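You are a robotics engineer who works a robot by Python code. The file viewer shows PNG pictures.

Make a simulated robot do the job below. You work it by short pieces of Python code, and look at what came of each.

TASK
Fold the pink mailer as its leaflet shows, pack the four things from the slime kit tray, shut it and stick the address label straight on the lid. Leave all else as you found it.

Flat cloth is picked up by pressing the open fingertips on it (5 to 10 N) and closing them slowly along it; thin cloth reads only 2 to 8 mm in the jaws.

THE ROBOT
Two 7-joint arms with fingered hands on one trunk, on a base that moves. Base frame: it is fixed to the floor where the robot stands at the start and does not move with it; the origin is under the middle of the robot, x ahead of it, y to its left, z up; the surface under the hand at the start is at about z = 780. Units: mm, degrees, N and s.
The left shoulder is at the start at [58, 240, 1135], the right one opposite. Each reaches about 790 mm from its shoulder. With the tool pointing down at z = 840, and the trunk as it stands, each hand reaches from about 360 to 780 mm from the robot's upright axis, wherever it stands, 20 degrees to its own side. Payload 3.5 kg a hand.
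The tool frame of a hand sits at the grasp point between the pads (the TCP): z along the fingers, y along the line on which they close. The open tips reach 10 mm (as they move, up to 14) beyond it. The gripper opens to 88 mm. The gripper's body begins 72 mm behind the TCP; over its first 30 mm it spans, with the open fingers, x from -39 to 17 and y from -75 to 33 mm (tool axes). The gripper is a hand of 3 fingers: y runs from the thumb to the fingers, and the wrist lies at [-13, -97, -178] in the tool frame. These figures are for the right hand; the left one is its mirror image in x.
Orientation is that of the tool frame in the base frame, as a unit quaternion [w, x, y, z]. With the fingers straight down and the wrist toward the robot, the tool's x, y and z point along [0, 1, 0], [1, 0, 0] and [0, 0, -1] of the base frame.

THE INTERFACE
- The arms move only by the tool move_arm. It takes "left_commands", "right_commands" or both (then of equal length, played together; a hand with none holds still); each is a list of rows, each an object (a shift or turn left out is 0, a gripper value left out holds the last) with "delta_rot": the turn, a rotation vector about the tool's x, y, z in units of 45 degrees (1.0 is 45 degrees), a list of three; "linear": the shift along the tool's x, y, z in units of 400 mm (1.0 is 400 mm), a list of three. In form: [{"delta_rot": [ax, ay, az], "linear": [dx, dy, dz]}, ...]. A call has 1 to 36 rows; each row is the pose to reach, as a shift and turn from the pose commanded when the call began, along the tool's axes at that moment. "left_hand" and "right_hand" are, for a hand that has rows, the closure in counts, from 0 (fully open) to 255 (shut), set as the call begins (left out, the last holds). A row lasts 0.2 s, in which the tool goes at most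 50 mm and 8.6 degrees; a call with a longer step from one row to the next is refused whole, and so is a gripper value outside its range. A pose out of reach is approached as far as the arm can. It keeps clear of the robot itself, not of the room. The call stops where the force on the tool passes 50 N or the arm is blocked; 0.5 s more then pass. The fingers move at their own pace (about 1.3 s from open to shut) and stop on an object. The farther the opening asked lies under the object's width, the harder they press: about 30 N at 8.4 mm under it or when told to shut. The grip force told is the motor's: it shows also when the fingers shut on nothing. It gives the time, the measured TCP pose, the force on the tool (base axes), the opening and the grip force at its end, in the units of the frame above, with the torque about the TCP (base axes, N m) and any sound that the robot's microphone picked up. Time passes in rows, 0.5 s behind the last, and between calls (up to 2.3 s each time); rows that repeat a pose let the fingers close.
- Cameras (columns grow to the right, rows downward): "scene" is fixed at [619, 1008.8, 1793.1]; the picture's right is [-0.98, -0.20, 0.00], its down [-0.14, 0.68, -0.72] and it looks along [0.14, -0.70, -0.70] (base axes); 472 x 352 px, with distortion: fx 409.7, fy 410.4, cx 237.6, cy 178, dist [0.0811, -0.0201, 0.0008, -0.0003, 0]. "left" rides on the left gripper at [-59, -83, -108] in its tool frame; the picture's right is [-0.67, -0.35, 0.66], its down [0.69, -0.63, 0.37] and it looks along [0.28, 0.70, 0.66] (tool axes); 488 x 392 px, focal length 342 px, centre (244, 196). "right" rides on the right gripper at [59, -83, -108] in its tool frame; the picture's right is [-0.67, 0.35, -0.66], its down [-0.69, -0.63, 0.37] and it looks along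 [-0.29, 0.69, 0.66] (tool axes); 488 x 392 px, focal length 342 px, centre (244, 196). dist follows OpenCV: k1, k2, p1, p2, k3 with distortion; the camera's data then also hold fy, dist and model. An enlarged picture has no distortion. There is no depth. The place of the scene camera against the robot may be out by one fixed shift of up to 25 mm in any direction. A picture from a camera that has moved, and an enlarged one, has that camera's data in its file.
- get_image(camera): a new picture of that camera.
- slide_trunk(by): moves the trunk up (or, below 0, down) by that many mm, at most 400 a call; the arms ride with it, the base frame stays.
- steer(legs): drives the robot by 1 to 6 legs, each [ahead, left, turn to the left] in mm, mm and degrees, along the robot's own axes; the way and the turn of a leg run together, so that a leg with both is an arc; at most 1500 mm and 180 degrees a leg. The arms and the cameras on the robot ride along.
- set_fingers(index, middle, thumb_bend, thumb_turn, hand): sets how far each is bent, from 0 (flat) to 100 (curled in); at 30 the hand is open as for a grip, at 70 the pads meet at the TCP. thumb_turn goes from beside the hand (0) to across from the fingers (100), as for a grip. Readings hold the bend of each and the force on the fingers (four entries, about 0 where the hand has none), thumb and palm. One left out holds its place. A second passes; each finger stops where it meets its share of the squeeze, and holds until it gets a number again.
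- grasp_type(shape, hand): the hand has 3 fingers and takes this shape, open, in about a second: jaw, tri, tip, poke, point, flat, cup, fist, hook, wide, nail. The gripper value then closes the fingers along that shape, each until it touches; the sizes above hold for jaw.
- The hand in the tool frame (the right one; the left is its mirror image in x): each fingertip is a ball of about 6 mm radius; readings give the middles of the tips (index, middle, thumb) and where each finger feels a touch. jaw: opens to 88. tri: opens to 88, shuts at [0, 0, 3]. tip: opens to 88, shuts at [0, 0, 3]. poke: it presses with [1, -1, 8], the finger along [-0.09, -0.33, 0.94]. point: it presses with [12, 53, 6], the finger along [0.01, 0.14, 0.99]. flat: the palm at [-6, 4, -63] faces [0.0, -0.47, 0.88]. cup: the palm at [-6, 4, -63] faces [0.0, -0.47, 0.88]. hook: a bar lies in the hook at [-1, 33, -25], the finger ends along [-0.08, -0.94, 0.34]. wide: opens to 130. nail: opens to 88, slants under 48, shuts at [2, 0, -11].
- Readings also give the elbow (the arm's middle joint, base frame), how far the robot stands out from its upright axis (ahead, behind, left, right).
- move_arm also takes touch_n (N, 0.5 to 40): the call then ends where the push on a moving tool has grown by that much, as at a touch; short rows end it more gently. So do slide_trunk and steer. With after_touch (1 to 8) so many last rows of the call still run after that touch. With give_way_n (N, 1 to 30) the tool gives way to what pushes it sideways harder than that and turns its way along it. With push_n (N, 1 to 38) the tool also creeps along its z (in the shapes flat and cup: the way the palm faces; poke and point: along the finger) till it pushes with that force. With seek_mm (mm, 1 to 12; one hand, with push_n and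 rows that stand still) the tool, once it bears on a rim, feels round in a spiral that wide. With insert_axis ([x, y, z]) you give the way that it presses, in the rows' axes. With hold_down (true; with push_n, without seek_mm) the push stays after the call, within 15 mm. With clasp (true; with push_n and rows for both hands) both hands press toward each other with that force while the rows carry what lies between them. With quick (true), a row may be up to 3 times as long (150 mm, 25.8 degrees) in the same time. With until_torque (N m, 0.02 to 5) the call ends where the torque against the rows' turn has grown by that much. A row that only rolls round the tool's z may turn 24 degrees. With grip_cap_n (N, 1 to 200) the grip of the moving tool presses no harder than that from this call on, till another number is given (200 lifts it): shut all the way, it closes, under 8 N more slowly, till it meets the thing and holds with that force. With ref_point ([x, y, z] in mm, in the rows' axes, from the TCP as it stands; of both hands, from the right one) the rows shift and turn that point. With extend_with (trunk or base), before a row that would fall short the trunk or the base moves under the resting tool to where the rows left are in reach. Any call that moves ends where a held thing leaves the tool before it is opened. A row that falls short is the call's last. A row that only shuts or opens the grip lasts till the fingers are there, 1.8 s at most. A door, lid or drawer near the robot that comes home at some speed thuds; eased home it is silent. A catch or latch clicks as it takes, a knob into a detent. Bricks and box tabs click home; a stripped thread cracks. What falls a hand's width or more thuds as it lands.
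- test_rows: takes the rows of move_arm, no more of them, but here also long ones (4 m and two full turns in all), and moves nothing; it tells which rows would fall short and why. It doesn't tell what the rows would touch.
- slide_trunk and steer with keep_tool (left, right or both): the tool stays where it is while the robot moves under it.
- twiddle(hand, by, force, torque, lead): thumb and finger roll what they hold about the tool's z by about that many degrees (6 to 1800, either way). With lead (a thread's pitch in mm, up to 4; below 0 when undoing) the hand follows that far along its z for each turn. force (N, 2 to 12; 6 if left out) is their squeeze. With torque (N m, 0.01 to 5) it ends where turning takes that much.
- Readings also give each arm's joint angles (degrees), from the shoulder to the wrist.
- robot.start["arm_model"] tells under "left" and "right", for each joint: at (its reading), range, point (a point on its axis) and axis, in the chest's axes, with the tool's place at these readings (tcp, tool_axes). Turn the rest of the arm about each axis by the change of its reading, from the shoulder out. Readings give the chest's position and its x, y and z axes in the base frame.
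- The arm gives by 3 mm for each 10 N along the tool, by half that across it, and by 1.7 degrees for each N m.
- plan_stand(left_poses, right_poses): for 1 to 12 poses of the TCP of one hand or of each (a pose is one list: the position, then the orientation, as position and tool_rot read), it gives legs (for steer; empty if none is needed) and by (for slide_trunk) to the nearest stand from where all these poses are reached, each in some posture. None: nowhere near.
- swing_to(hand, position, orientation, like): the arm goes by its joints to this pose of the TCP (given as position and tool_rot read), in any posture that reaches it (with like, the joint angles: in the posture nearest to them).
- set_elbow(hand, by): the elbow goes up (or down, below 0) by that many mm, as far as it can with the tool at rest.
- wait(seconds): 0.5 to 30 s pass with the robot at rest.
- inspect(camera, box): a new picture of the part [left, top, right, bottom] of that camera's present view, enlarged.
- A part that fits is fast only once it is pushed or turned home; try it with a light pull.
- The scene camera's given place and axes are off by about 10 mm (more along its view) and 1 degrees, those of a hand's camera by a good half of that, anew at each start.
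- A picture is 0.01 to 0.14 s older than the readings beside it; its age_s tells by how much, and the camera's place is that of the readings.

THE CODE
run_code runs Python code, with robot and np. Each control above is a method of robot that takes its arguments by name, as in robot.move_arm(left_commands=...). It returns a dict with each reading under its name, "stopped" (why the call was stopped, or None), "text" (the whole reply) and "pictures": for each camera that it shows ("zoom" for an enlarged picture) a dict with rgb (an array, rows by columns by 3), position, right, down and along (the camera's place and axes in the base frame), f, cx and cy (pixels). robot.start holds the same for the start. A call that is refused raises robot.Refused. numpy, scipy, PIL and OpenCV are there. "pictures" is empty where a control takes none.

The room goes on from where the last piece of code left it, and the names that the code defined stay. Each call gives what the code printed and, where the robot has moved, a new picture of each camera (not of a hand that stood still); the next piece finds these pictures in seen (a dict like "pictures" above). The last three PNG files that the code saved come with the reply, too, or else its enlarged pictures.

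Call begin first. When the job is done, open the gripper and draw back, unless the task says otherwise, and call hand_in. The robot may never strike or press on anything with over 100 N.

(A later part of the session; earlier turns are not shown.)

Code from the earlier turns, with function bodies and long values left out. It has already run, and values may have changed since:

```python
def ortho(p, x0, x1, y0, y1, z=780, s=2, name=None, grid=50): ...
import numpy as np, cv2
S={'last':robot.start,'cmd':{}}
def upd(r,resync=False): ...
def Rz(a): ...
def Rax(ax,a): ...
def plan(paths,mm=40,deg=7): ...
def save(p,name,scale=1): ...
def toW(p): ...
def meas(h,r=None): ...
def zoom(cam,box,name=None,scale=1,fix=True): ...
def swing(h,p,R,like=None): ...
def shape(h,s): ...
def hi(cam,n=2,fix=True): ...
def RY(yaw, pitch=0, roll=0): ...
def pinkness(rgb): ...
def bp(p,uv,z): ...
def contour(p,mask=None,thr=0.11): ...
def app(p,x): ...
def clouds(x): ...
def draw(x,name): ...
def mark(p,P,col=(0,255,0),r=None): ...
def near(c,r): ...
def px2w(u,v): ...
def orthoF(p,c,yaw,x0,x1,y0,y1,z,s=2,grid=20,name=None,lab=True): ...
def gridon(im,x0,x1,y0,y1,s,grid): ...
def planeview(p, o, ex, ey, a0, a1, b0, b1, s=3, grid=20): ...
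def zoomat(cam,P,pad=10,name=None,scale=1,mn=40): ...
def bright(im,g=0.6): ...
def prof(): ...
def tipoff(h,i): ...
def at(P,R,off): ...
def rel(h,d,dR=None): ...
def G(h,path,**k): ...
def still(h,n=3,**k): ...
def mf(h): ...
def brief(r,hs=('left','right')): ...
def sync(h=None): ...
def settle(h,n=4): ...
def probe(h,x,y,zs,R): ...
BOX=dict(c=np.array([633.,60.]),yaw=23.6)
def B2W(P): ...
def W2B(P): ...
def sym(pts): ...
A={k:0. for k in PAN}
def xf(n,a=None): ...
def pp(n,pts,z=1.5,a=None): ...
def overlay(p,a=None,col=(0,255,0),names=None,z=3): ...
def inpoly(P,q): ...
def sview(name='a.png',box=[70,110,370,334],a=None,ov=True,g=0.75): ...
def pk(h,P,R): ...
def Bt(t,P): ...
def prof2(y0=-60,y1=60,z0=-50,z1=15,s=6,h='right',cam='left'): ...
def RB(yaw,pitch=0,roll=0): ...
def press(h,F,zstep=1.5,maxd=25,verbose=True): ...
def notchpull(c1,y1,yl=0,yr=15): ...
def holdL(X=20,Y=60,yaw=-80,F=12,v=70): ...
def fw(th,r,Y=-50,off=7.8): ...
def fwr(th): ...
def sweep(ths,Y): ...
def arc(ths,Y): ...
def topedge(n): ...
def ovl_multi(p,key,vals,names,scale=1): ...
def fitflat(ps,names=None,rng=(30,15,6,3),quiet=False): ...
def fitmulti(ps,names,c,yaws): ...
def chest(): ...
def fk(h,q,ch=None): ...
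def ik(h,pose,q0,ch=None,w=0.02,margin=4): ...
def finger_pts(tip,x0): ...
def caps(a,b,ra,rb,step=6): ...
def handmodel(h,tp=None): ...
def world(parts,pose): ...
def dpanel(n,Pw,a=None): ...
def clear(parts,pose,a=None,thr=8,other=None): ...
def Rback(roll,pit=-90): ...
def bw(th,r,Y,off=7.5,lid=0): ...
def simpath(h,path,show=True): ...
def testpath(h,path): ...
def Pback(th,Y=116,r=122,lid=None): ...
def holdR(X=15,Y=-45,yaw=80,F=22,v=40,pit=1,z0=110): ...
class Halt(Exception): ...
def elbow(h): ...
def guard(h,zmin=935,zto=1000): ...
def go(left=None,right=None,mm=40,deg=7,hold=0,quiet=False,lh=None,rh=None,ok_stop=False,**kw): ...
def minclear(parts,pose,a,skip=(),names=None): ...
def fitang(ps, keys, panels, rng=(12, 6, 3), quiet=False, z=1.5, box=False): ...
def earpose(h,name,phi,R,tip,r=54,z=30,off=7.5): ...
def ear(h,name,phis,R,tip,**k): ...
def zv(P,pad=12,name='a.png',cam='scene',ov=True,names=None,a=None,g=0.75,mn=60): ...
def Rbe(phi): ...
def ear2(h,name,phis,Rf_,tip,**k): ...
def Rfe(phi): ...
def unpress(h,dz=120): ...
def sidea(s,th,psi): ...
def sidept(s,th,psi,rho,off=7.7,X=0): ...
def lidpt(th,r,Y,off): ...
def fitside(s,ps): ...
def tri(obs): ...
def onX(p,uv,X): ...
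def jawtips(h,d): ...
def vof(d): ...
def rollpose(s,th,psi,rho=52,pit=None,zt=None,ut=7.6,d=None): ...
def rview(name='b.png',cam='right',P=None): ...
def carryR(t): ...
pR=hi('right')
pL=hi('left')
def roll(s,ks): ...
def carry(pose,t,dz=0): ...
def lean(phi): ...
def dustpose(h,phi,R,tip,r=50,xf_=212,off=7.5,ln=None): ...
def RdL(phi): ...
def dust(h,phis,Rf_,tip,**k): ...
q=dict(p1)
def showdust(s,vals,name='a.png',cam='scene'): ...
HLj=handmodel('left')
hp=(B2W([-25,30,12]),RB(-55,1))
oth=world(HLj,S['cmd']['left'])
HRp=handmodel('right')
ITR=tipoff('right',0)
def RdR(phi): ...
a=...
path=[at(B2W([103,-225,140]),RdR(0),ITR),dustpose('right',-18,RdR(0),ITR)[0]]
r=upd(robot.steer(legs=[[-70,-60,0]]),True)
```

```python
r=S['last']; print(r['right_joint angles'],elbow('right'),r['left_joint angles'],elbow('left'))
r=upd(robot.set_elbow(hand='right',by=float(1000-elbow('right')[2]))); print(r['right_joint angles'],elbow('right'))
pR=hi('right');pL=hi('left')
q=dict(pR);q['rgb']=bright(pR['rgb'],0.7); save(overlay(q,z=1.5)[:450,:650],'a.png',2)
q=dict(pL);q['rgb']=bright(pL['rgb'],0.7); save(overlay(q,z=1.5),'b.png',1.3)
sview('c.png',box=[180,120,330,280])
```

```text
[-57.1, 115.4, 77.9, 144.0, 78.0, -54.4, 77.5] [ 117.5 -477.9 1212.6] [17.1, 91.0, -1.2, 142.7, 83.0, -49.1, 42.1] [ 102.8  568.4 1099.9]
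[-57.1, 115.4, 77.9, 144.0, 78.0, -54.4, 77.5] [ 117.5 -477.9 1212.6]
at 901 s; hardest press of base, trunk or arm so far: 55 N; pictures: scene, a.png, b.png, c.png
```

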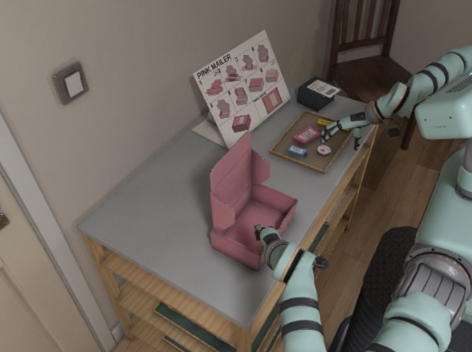

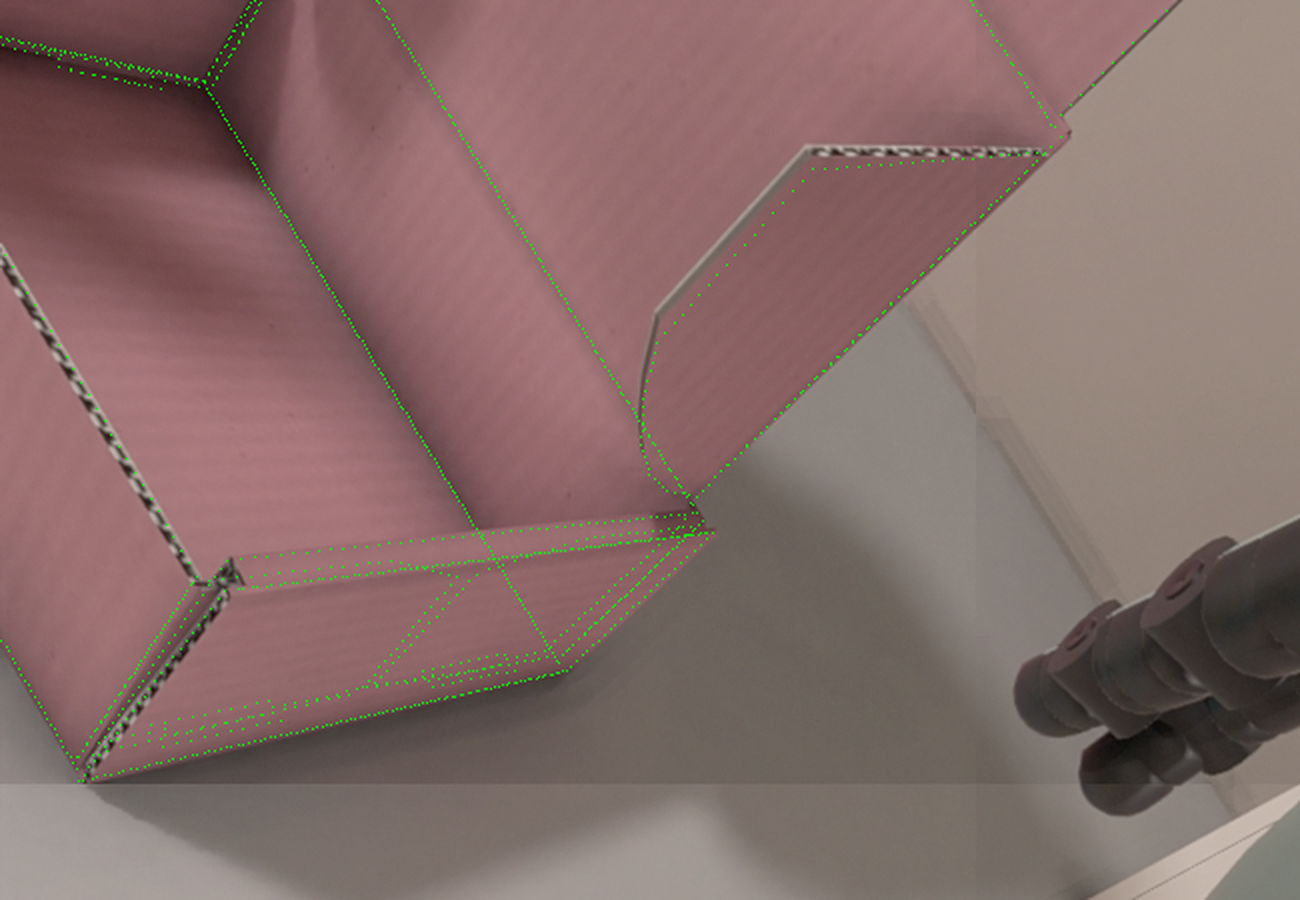

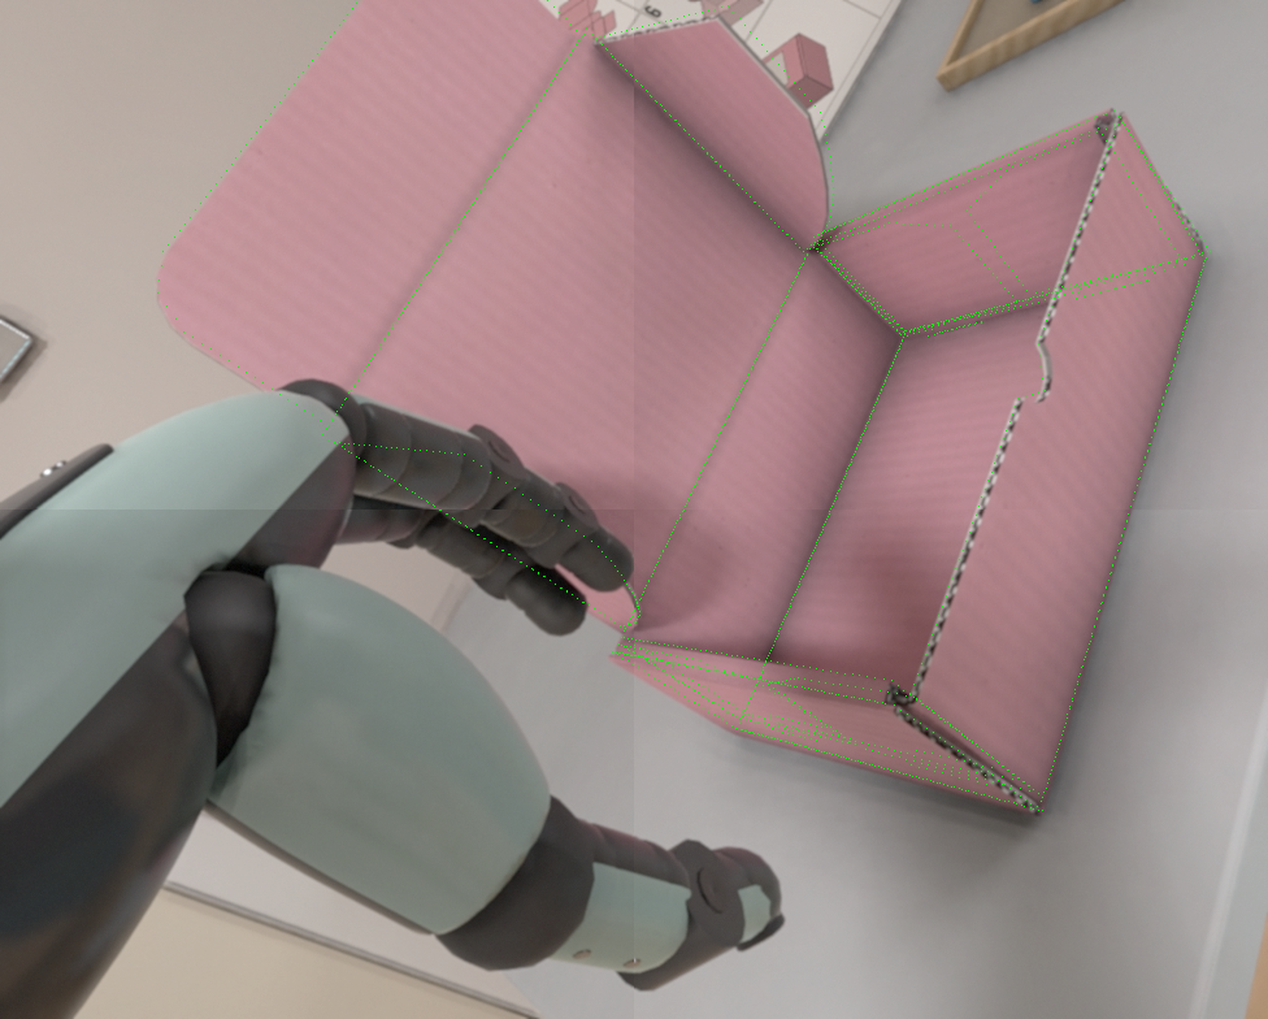

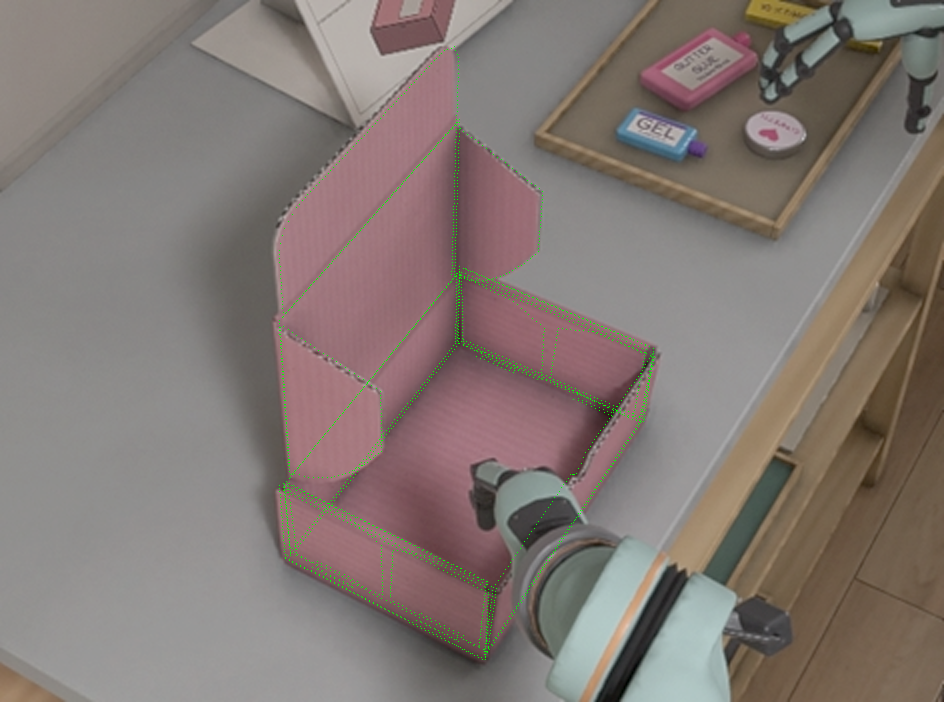

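```python
A['dR']=95;A['dL']=92;A['lid']=1
G('right',([520,-190,1000],RY(20,5)),quiet=True)
r=upd(robot.set_elbow(hand='right',by=float(1010-elbow('right')[2]))); print(r['right_joint angles'],elbow('right'))
hp=(B2W([-22,45,12]),RB(-65,1))
path=[(B2W([-40,100,170]),RB(-60,5)),(B2W([-25,45,125]),RB(-65,1)),(hp[0]+[0,0,4],hp[1])]
for p_ in plan({'left':path},20,10)['left']: 
    c=clear(HLj,p_,thr=4)
    if c: print(c)
oth=world(HLj,hp)
def tucka(lam,tau):
    a=dict(A);a['lid']=lam;a['tuck']=tau; return a
def tuckpose(lam,tau,pit,Y=-35,rho=54,yaw=0,comp=0):
    a=tucka(lam,tau); P=pp('tuck',[(305+rho,Y)],1.5,a)[0]; H=pp('lid',[(155,Y)],1.5,a)[0]
    P=P+(H-P)/np.linalg.norm(H-P)*comp
    return at(P,Rz(BOX['yaw'])@Rax([0,1,0],-pit)@RY(yaw),[0,-1.5,3])
TK=[(1,0,8,0),(8,2,12,0),(12,8,18,2),(9,22,26,4),(5,36,34,3.5),(2,50,42,3),(0,65,52,2),(0,80,62,1.5),(0,93,72,1.5),(0,105,80,1.5)]
HRc=handmodel('right',jawtips('right',14))
for lam,tau,pit,comp in TK: print(lam,tau,clear(HRc,tuckpose(lam,tau,pit),tucka(lam,tau),thr=5,other=oth),[c for c in clear(HLj,hp,tucka(lam,tau),thr=8) if 'base' not in c and 'TABLE' not in c])
p0=tuckpose(1,0,8)
pre=[([520,-60,1120],RY(5,8)),(p0[0]+[0,0,45],p0[1])]
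testpath('right',pre+[tuckpose(l,t,p_,comp=c) for l,t,p_,c in TK]); testpath('left',path)
```

```text
[-64.5, 134.4, 81.5, 107.8, 96.1, -51.2, 53.7] [ 202.3 -429.2 1213.7]
['thumbtip/base 3']
1 0 ['indextip/tuck 0', 'middletip/tuck 1', 'thumb/tuck 4', 'thumbtip/tuck -2'] []
8 2 ['indextip/tuck 0', 'middletip/tuck 1', 'thumb/tuck 3', 'thumbtip/tuck -2'] ['wrist/dL 2']
12 8 ['indextip/tuck 0', 'middletip/tuck 1', 'thumb/tuck 3', 'thumbtip/tuck -2'] ['wrist/dL -3']
9 22 ['indextip/tuck 0', 'middletip/tuck 1', 'thumb/tuck 2', 'thumbtip/tuck -2'] ['wrist/dL 1']
5 36 ['indextip/tuck 0', 'middletip/tuck 1', 'thumb/tuck 2', 'thumbtip/tuck -2'] ['wrist/dL 5']
2 50 ['indextip/tuck 0', 'middletip/tuck 1', 'thumb/tuck 2', 'thumbtip/tuck -2'] []
0 65 ['indextip/tuck 0', 'middletip/tuck 1', 'thumb/tuck 1', 'thumbtip/tuck -2'] []
0 80 ['indextip/tuck -0', 'middletip/tuck 0', 'thumb/tuck -0', 'thumbtip/tuck -2'] []
0 93 ['indextip/tuck -0', 'middletip/tuck 0', 'thumb/tuck -1', 'thumbtip/tuck -2'] []
0 105 ['indextip/tuck -0', 'middletip/tuck -0', 'thumb/tuck -2', 'thumbtip/tuck -3'] []
right hand would fall short: row 2, 3, 4, 5, 6, 7, 8, 9, 10, 11, 12, 13, 14 (row 2: joint 2 at its end (1 is at the shoulder); short by 66.0 mm and 6.0 degrees; another posture of the arm reaches the last pose; with extend_with the robot looks for a place from which the rows are in reach)
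every row is in reach
at 904 s; hardest press of base, trunk or arm so far: 55 N; pictures: scene, right
```

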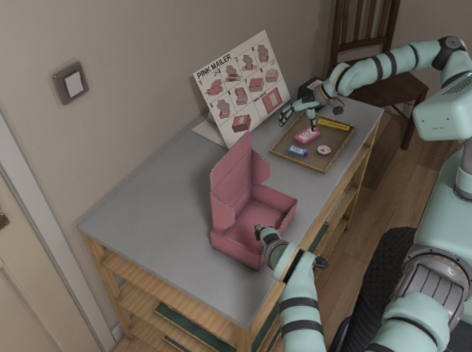

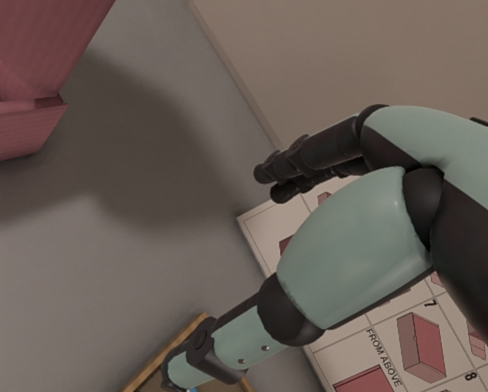

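```python
G('right',([480,-260,1020],RY(15,5)),quiet=True)
q0=np.array(S['last']['right_joint angles']); print(q0)
q1,e=ik('right',S['cmd']['right'],np.array([55,75,-25,115,95,-100,70.]),w=0.05); print(q1,e,fk('right',q1)[2][3])
for t in np.linspace(0,1,6): 
    p_,R_,pts=fk('right',q0+(q1-q0)*t); print(p_,pts[3],pts[5])
```

```text
[-48.3 120.8  65.9 114.6 102.1 -51.8  49.8]
[ 47.   79.2 -10.8 120.5 100.8 -92.3  60.2] 0.033062072374088286 [ 183.4 -483.2 1074.3]
[ 477.5 -262.6 1022.8] [ 135.8 -465.6 1221.8] [ 372.1 -305.  1190.9]
[ 466.3 -326.2 1044.6] [  98.2 -483.8 1208.6] [ 350.  -345.4 1209.7]
[ 455.  -361.  1045.6] [  80.2 -499.3 1174.1] [ 335.8 -372.9 1209.4]
[ 454.5 -360.  1032.7] [  89.5 -507.3 1130.5] [ 337.4 -378.2 1197.3]
[ 465.7 -323.6 1020.2] [ 126.4 -503.  1092.8] [ 354.  -354.9 1186.6]
[ 479.9 -260.2 1020.1] [ 183.4 -483.2 1074.3] [ 374.8 -301.9 1188.5]
at 905 s; hardest press of base, trunk or arm so far: 55 N; pictures: scene, right
```

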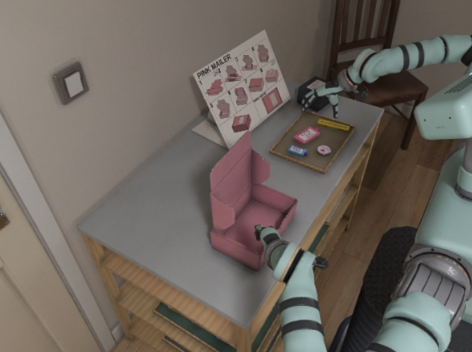

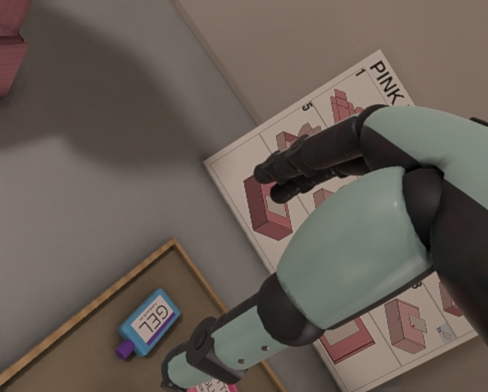

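```python
r=swing('right',*S['cmd']['right'],like=[float(v) for v in q1]); print(r['right_joint angles'],elbow('right'))
hp=(B2W([-25,38,12]),RB(-52,1)); oth=world(HLj,hp)
pathH=[(B2W([-40,100,170]),RB(-52,5)),(B2W([-25,38,125]),RB(-52,1)),(hp[0]+[0,0,4],hp[1])]
for p_ in plan({'left':pathH},20,10)['left']: 
    c=clear(HLj,p_,thr=4)
    if c: print(c)
TK=[(1,0,12,0),(7,2,14,0),(10,8,20,2),(8,22,28,4),(5,36,36,3.5),(2,50,45,3),(0,65,56,2),(0,80,68,1.5),(0,93,78,1.5),(0,105,86,1.5)]
def tp(l,t,p_,c): return tuckpose(l,t,p_,Y=-45,comp=c,yaw=4)
for k in TK: print(k,[c for c in clear(HRc,tp(*k),tucka(*k[:2]),thr=8,other=oth) if 'tuck' not in c],[c for c in clear(HLj,hp,tucka(*k[:2]),thr=8) if 'base' not in c and 'TABLE' not in c])
p0=tp(*TK[0])
pre=[([510,-60,1115],RY(5,12)),(p0[0]+[-8,0,42],p0[1])]
testpath('right',pre+[tp(*k) for k in TK]); testpath('left',pathH)
```

```text
t=907.7
  r p=[ 480.9 -262.  1021.3] e=[0. 0. 0.] F=[-0.1  0.7  0.2] w=82.8 ff=[0.0, 0.0, 0.0, 0.0, 0.0, 0.0]
  hardest press of base, trunk or arm so far: 55 N
  stops so far: 3
[46.0, 79.9, -9.9, 120.8, 101.0, -91.7, 60.0] [ 177.  -483.  1079.2]
['thumbtip/base 3']
(1, 0, 12, 0) [] []
(7, 2, 14, 0) [] []
(10, 8, 20, 2) [] []
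(8, 22, 28, 4) [] []
(5, 36, 36, 3.5) [] []
(2, 50, 45, 3) [] []
(0, 65, 56, 2) [] []
(0, 80, 68, 1.5) [] []
(0, 93, 78, 1.5) [] []
(0, 105, 86, 1.5) [] []
every row is in reach
every row is in reach
at 908 s; hardest press of base, trunk or arm so far: 55 N; pictures: scene
```

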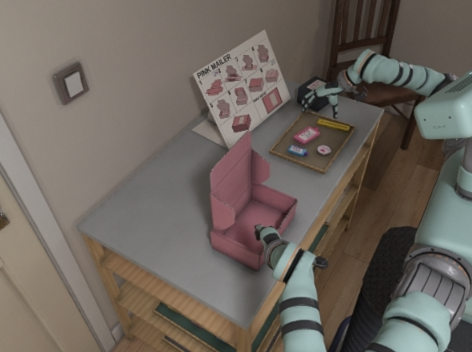

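```python
G('left',pathH,quiet=True,mm=25,hold=2); press('left',14); print(elbow('left'))
G('right',pre,quiet=True,rh=120); G('right',p0,quiet=True,mm=15,hold=1)
r=still('right',7,rh=255,grip_cap_n=28,quiet=True); print(r['right_gripper_width'],r['right_finger forces'],mf('right'),r.get('right_touch'))
for k in TK[1:5]:
    r=G('right',tp(*k),mm=6,deg=3,hold=1,quiet=True); print(k,r['right_finger forces'],mf('right'),meas('right')[0]-S['cmd']['right'][0])
TB=[170,100,340,270]
sview('a.png',box=TB,a=tucka(*k[:2]))
```

```text
press left [-24.7  38.3   6.9] [ 1.3  0.2 13.8] [0.0, 2.2, 0.0, 0.1, 11.2, 0.1]
[264.  442.4 958.8]
0.2 [19.3, 8.0, 0.0, 0.1, 27.6, 0.0] [-0.1  0.   0.1] [[6.0, -1.0, 3.1], [-8.2, -1.9, 1.8], [0.5, -4.9, 2.7]]
(7, 2, 14, 0) [18.3, 8.8, 0.0, 0.0, 26.5, 0.0] [ 1.4 -1.1  0.1] [ 0.7  0.3 -0.1]
(10, 8, 20, 2) [18.7, 8.8, 0.1, 0.0, 27.1, 0.0] [ 1.   1.2 -0.2] [-0.5  0.6  1. ]
(8, 22, 28, 4) [20.1, 9.6, 0.1, 0.0, 28.8, 0.0] [-2.3 -0.1  9. ] [-1.1 -0.1  5.8]
(5, 36, 36, 3.5) [21.5, 10.6, 0.0, 0.0, 28.9, 0.0] [-3.5  0.1 14.8] [-2.9  0.3  8.5]
at 930 s; hardest press of base, trunk or arm so far: 55 N; pictures: scene, right, left, a.png
```

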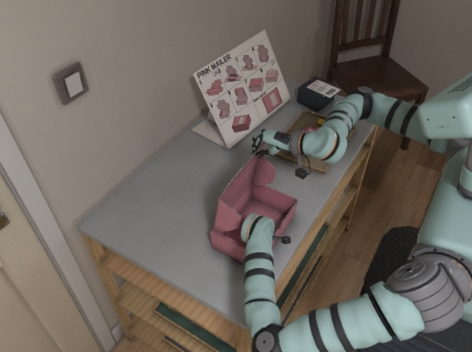

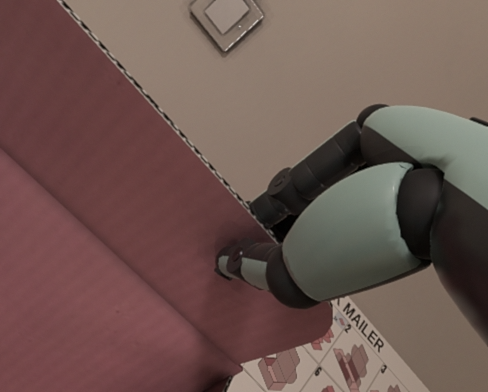

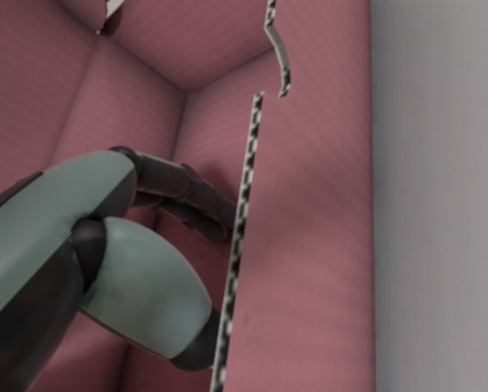

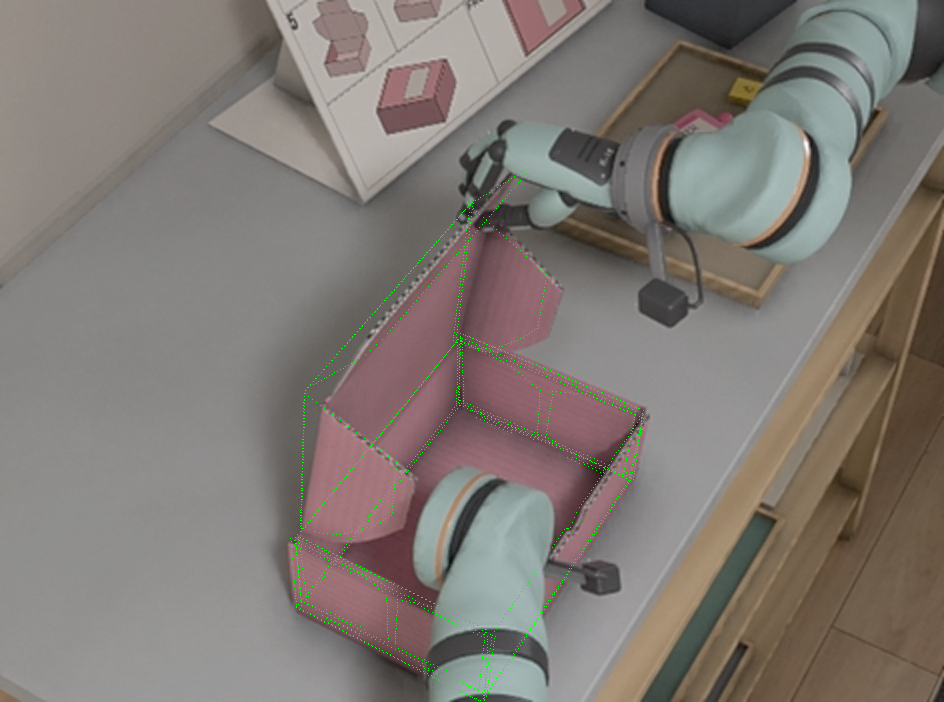

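```python
for k in [(5,38,48,3.5),(4,44,60,3.5),(2,50,66,3)]:
    r=G('right',tp(*k),mm=4,deg=3,hold=1,quiet=True,ok_stop=True); print(k,r['right_finger forces'],mf('right'),meas('right')[0]-S['cmd']['right'][0],r['right_gripper_width'],r.get('right_touch'))
    if np.linalg.norm(mf('right'))>24: break
sview('a.png',box=TB,a=tucka(*k[:2]))
```

```text
(5, 38, 48, 3.5) [21.7, 10.2, 0.0, 0.1, 28.9, 0.1] [-2.5  0.9  8. ] [-3.4  0.4  4.4] 0.2 [[5.1, 0.0, 3.6], [-9.2, -1.4, 2.0], [-0.4, -3.0, 2.0]]
(4, 44, 60, 3.5) [21.5, 9.9, 0.1, 0.0, 29.0, 0.0] [-2.1 -2.1  5.3] [-2.2 -0.4  3.1] 0.2 [[5.4, 0.3, 3.1], [-8.3, -0.7, 1.9], [0.4, -3.1, 2.0]]
(2, 50, 66, 3) [21.6, 8.7, 0.1, 0.1, 28.6, 0.0] [-1.3 -0.9  3.8] [-2.6 -0.3  2.3] 0.2 [[4.6, -0.3, 1.9], [-8.9, -1.0, 2.7], [0.6, -3.3, 1.8]]
at 933 s; hardest press of base, trunk or arm so far: 55 N; pictures: scene, right, left, a.png
```

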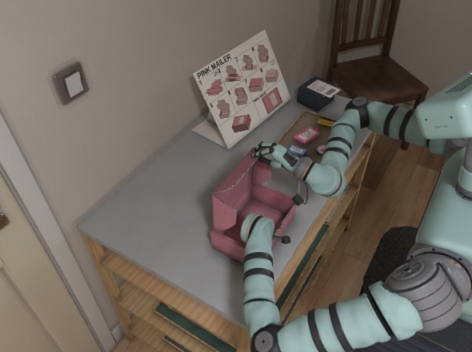

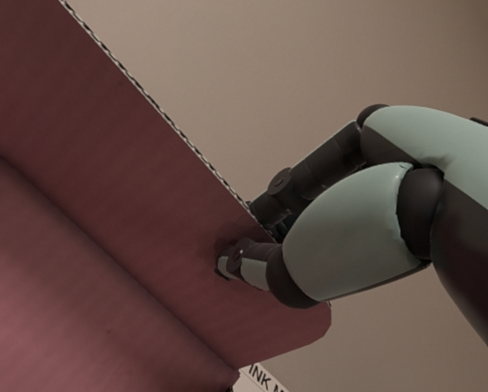

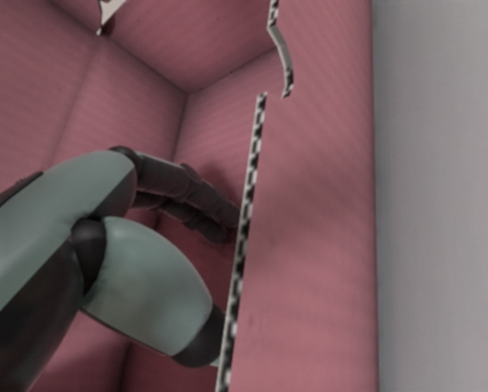

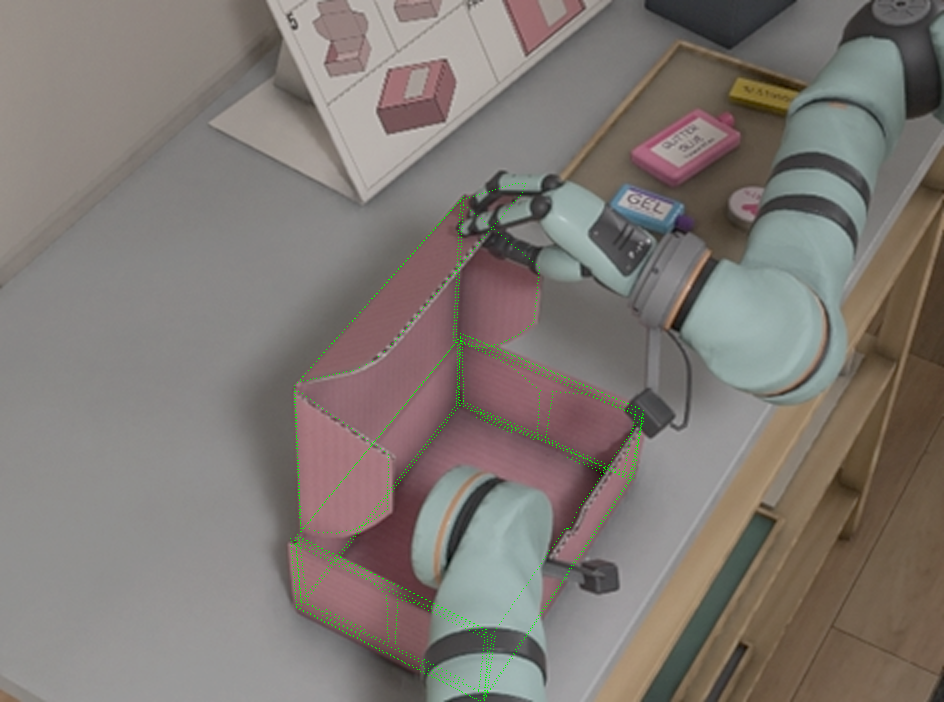

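```python
for k in [(0,65,70,2),(0,80,74,1.5),(0,92,78,1.5),(0,100,82,1.5)]:
    r=G('right',tp(*k),mm=6,deg=3,hold=1,quiet=True); print(k,r['right_finger forces'],mf('right'),elbow('right'))
sview('b.png',box=TB,a=tucka(*k[:2]))
for k in [(0,88,76,0),(0,76,70,0),(0,66,64,0)]:
    r=G('right',tp(*k),mm=6,deg=3,hold=1,quiet=True); print(k,r['right_finger forces'],mf('right'),elbow('right'))
still('right',3,rh=140,grip_cap_n=200,quiet=True)
p_,R_=S['cmd']['right']; G('right',(p_-R_[:,2]*45,R_),quiet=True,mm=15)
A['tuck']=64
fitang([sview(None,TB)],['lid','tuck'],['lid','tuck','dR'],rng=(10,5,3)); sview('a.png',box=TB)
```

```text
(0, 65, 70, 2) [20.9, 10.6, 0.0, 0.0, 26.5, 0.0] [-1.9  0.4  7.1] [ 358.  -265.9 1051.1]
(0, 80, 74, 1.5) [20.0, 12.1, 0.0, 0.1, 26.2, 0.1] [-1.2  0.5  6.5] [ 353.8 -259.5 1040.7]
(0, 92, 78, 1.5) [21.3, 13.1, 0.0, 0.1, 27.5, 0.1] [-2.1 -1.7  7.8] [ 353.2 -257.  1026.9]
(0, 100, 82, 1.5) [23.2, 14.3, 0.1, 0.0, 28.4, 0.1] [-0.9 -2.4  8.1] [ 351.5 -252.  1019. ]
(0, 88, 76, 0) [20.3, 10.3, 0.1, 0.1, 27.3, 0.0] [-0.5 -0.9  4.2] [ 352.9 -255.9 1032. ]
(0, 76, 70, 0) [18.8, 9.7, 0.0, 0.0, 27.0, 0.1] [-0.9  0.2  2.3] [ 355.1 -261.4 1042.2]
(0, 66, 64, 0) [18.2, 9.6, 0.1, 0.0, 27.5, 0.1] [-1.3  2.7  1. ] [ 356.5 -262.9 1055.6]
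angles {'lid': np.float64(1.3), 'tuck': np.float64(58.8)}  44 0.32
at 943 s; hardest press of base, trunk or arm so far: 55 N; pictures: scene, right, b.png, a.png
```

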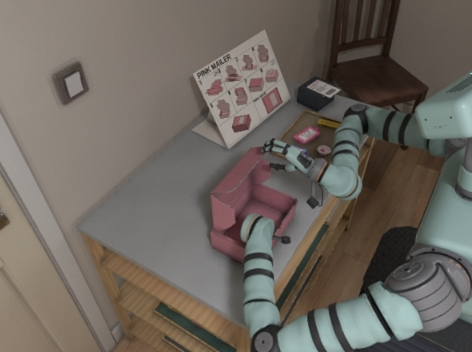

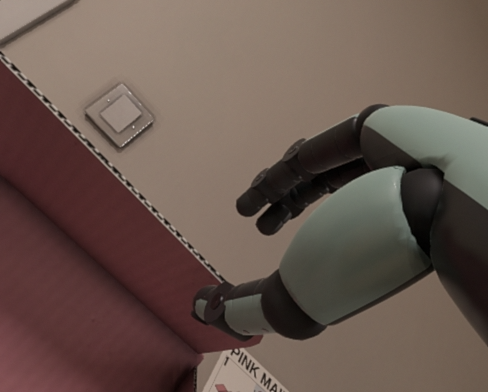

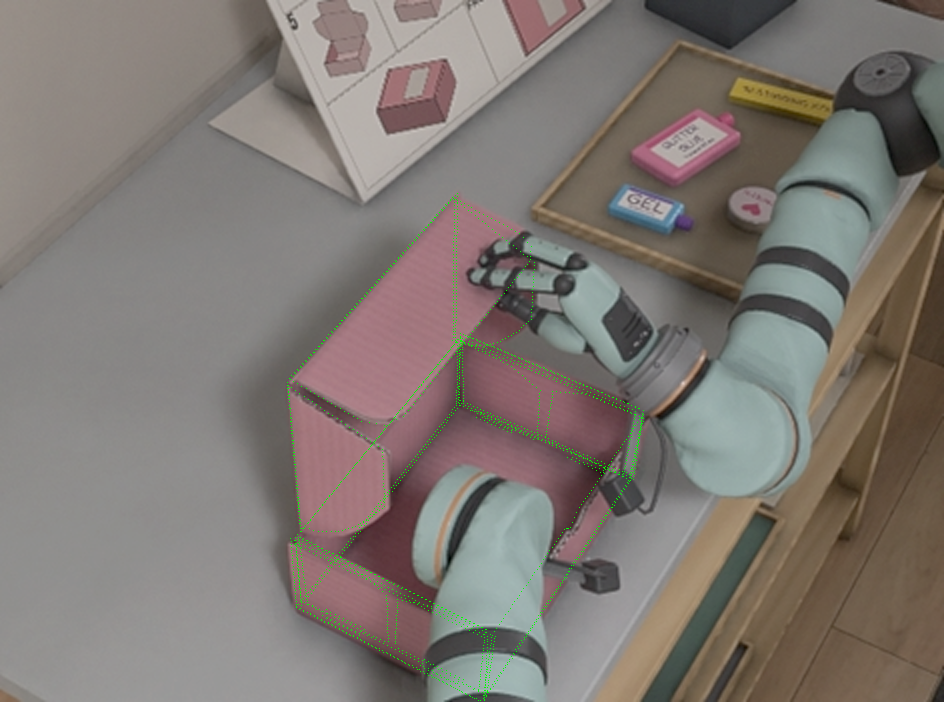

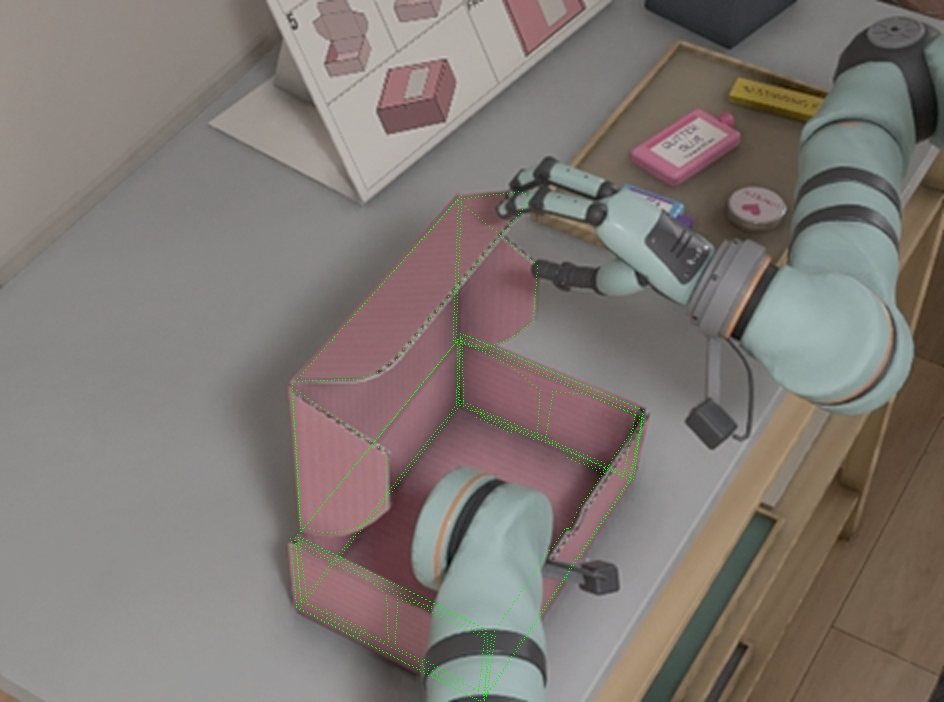

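```python
import inspect as _i
r=unpress('left',130)
print(meas('left'))
sview('a.png',[0,0,472,352],ov=False)
```

```text
(array([484.9, 124.3, 915.5]), array([[ 0.8,  0.6,  0. ],
       [ 0.6, -0.8, -0. ],
       [ 0. ,  0. , -1. ]]))
at 947 s; hardest press of base, trunk or arm so far: 55 N; pictures: scene, left, a.png
```

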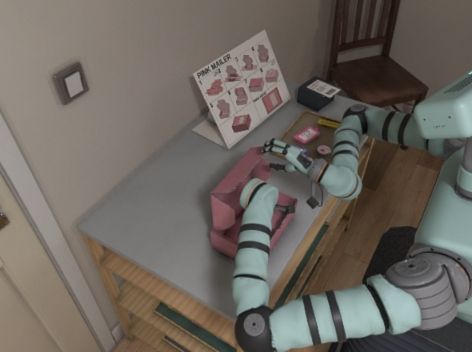

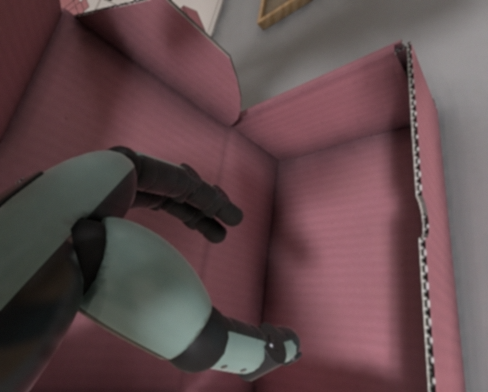

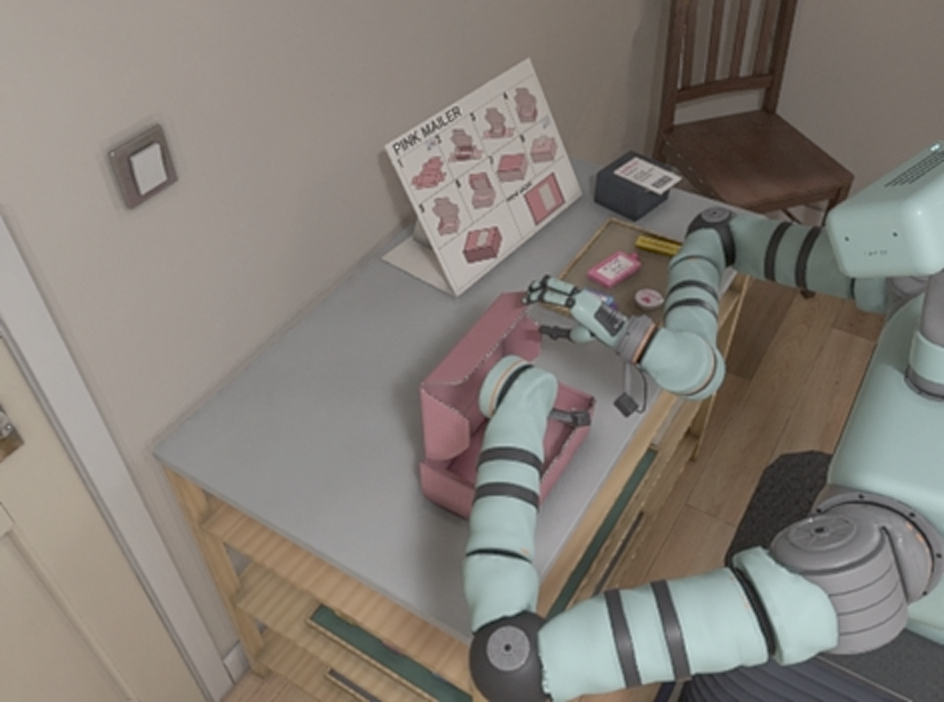

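```python
pl=[(np.array([440,135,960.]),RY(-40,0)),(np.array([420,290,990.]),RY(-20,10))]
print(testpath('left',pl))
pr=[(np.array([450,10,1060.]),RY(5,55)),(np.array([440,-150,1020.]),RY(0,20))]
print(testpath('right',pr))
print(elbow('left'),elbow('right'))
print(S['last']['text'])
```

```text
every row is in reach
True
right hand would fall short: row 2, 3 (row 2: the arm would meet the robot's body; short by 16.0 mm and 3.0 degrees; another posture of the arm reaches the last pose; with extend_with the robot looks for a place from which the rows are in reach)
False
[ 293.6  454.3 1030.6] [ 357.1 -259.9 1040.3]
time: 946.7
left_position: [723.2, 294.0, 915.5]
left_tool_rot: [0.009, 0.988, 0.156, 0.003]
left_contact_force: [-0.8, 0.1, 0.4]
left_torque: [0.01, -0.02, -0.02]
left_gripper_width: 55.9
left_gripper_force: 0.1
left_shape: jaw
left_bend: [44.0, 44.0, 45.0, 99.0]
left_finger forces: [0.0, 0.0, 0.1, 0.0, 0.1, 0.0]
left_fingertips: [[-4.9, 34.9, 3.1], [9.7, 35.2, 3.4], [-0.5, -35.8, 1.9]]
left_joint angles: [67.1, 55.2, -45.4, 113.4, 92.4, -79.1, 37.7]
left_elbow: [656.3, 669.5, 1030.6]
right_position: [708.5, 210.3, 1053.7]
right_tool_rot: [0.446, 0.677, 0.509, 0.288]
right_contact_force: [-0.5, 0.4, 0.8]
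right_torque: [-0.02, 0.01, -0.03]
right_gripper_width: 37.7
right_gripper_force: 0.1
right_shape: jaw
right_bend: [52.0, 52.0, 53.0, 100.0]
right_finger forces: [0.1, 0.1, 0.1, 0.0, 0.0, 0.0]
right_fingertips: [[5.9, 24.6, 3.8], [-8.5, 25.8, 2.9], [-0.3, -25.7, 2.5]]
right_joint angles: [83.3, 32.2, -73.7, 124.5, 22.8, -132.3, 128.8]
right_elbow: [471.7, -23.4, 1040.3]
left joints allow a turn about the tool's z of: [100.0, -70.0]
trunk travel left (down, up): [-181.0, 273.0]
robot x, y, heading: [214.2, 382.1, -20.0]
stands out: [559.0, 246.0, 493.0, 351.0]
chest position: [243.6, 371.9, 1101.8]
chest axes: [[0.921, -0.3349, -0.1992], [0.3416, 0.9398, -0.0007], [0.1874, -0.0674, 0.98]]
hardest press of base, trunk or arm so far: 55 N
stops so far: 3
at 947 s; hardest press of base, trunk or arm so far: 55 N; pictures: scene
```

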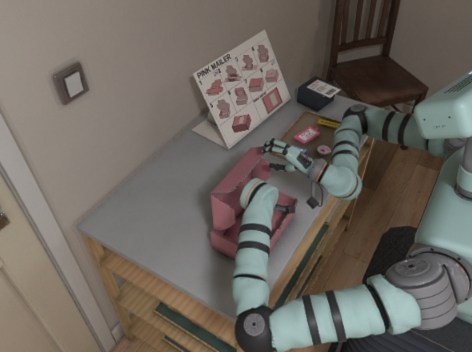

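```python
assert testpath('left',pl)
G('left',pl)
for pr in ([(np.array([485,0,1065.]),RY(10,55)),(np.array([480,-120,1050.]),RY(5,40)),(np.array([480,-250,1000.]),RY(0,15))],
           [(np.array([485,0,1065.]),RY(15,55)),(np.array([490,-120,1050.]),RY(15,40)),(np.array([490,-250,1000.]),RY(10,15))]):
    print(testpath('right',pr))
```

```text
every row is in reach
t=949.1
  l p=[421.7 293.  989.1] e=[ 1.5  2.6 -0.8] F=[-0.1  0.7  0.1] w=55.9 ff=[0.1, 0.0, 0.0, 0.1, 0.0, 0.0]
  hardest press of base, trunk or arm so far: 55 N
  stops so far: 3
every row is in reach
True
every row is in reach
True
at 949 s; hardest press of base, trunk or arm so far: 55 N; pictures: scene, left
```

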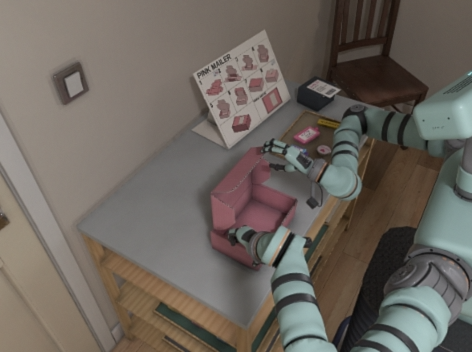

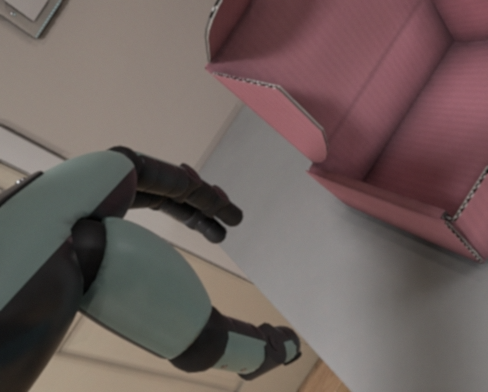

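```python
pr=[(np.array([485,0,1065.]),RY(10,55)),(np.array([480,-120,1050.]),RY(5,40)),(np.array([480,-250,1000.]),RY(0,15))]
assert testpath('right',pr)
G('right',pr,rh=0)
print(elbow('right'), S['last']['right_joint angles'])
ps=hi('scene')
print(type(ps), ps.keys() if isinstance(ps,dict) else len(ps))
```

```text
every row is in reach
t=952.2
  r p=[ 478.5 -249.4 1002.3] e=[-1.3  0.6  2. ] F=[ 0.4 -0.1 -0.2] w=81.8 ff=[0.0, 0.0, 0.0, 0.0, 0.0, 0.0]
  hardest press of base, trunk or arm so far: 55 N
  stops so far: 3
[ 168.5 -488.1 1101.4] [48.0, 86.5, -22.6, 132.9, 77.4, -85.7, 87.9]
<class 'dict'> dict_keys(['position', 'right', 'down', 'along', 'f', 'cx', 'cy', 'age_s', 'rgb'])
at 953 s; hardest press of base, trunk or arm so far: 55 N; pictures: scene, right, 1183_zoom.png, 1184_zoom.png, 1185_zoom.png
```

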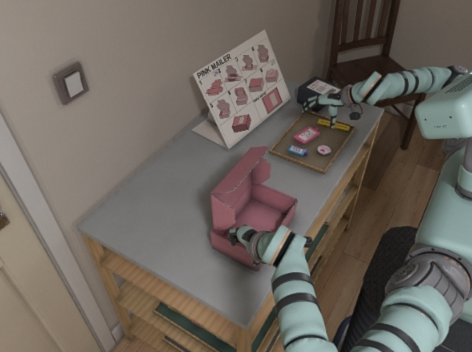

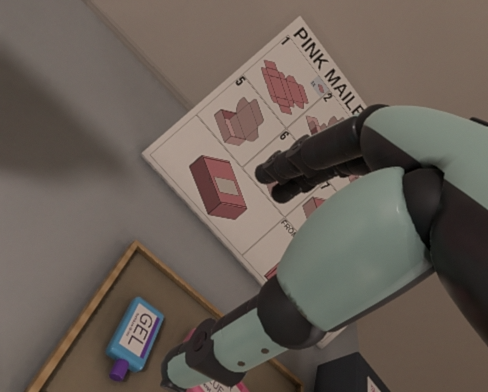

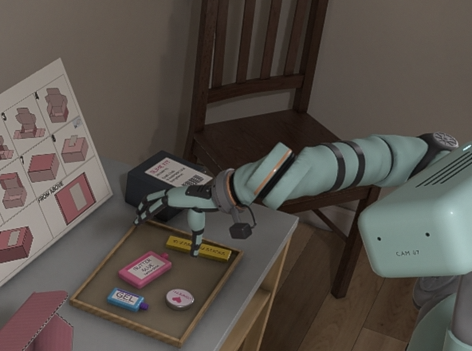

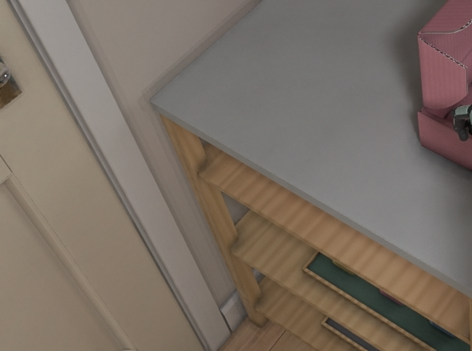

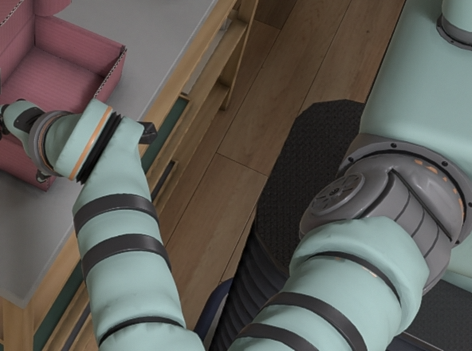

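```python
r=upd(robot.steer(legs=[[-15,-150,0]]),True)
print(r['stopped'], r['robot x, y, heading'])
print(meas('left')[0],meas('right')[0])
pr=[(np.array([440,-380,990.]),RY(0,-15))]
print(testpath('right',pr))
```

```text
None [148.8, 245.0, -19.7]
[404.6 137.9 991. ] [ 464.1 -402.7 1001. ]
every row is in reach
True
at 957 s; hardest press of base, trunk or arm so far: 55 N; pictures: scene, right, left
```

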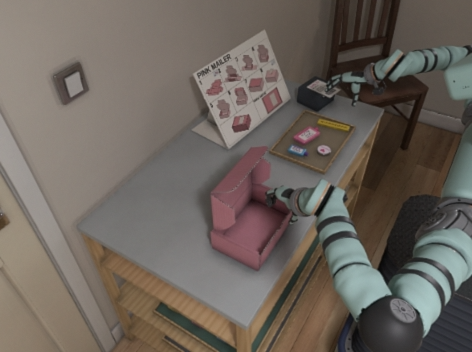

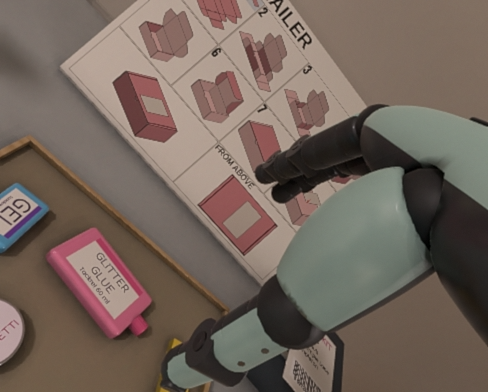

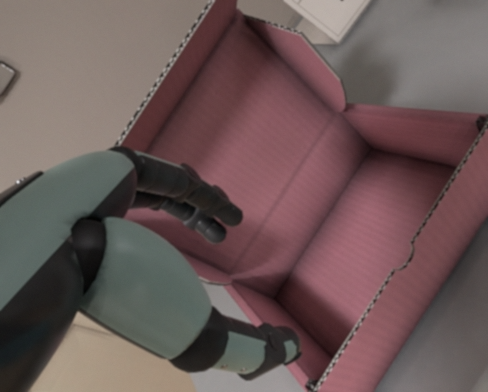

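```python
pl=[(np.array([400,300,1000.]),RY(-10,10))]
pr=[(np.array([440,-420,1000.]),RY(0,-15))]
assert testpath('left',pl) and testpath('right',pr)
go(left=pl,right=pr)
p1=hi('right'); ps=zoom('scene',[260,90,370,190])
a=ortho(p1,400,700,-600,-230,z=800,s=2.2,name='a.png')
b=ortho(ps,400,700,-600,-230,z=800,s=2.2,name='b.png')
save(p1,'c.png')
```

```text
every row is in reach
every row is in reach
t=960.5
  l p=[399.3 299.5 998.7] e=[-0.3 -0.2 -0.6] F=[-0.8 -0.5 -0.4] w=55.9 ff=[0.0, 0.0, 0.0, 0.1, 0.1, 0.0]
  r p=[ 441.4 -417.3 1003.5] e=[0.7 1.3 1.7] F=[ 0.3 -0.2 -0.4] w=81.8 ff=[0.0, 0.0, 0.0, 0.0, 0.0, 0.1]
  hardest press of base, trunk or arm so far: 55 N
  stops so far: 3
at 961 s; hardest press of base, trunk or arm so far: 55 N; pictures: scene, right, left, a.png, b.png, c.png
```

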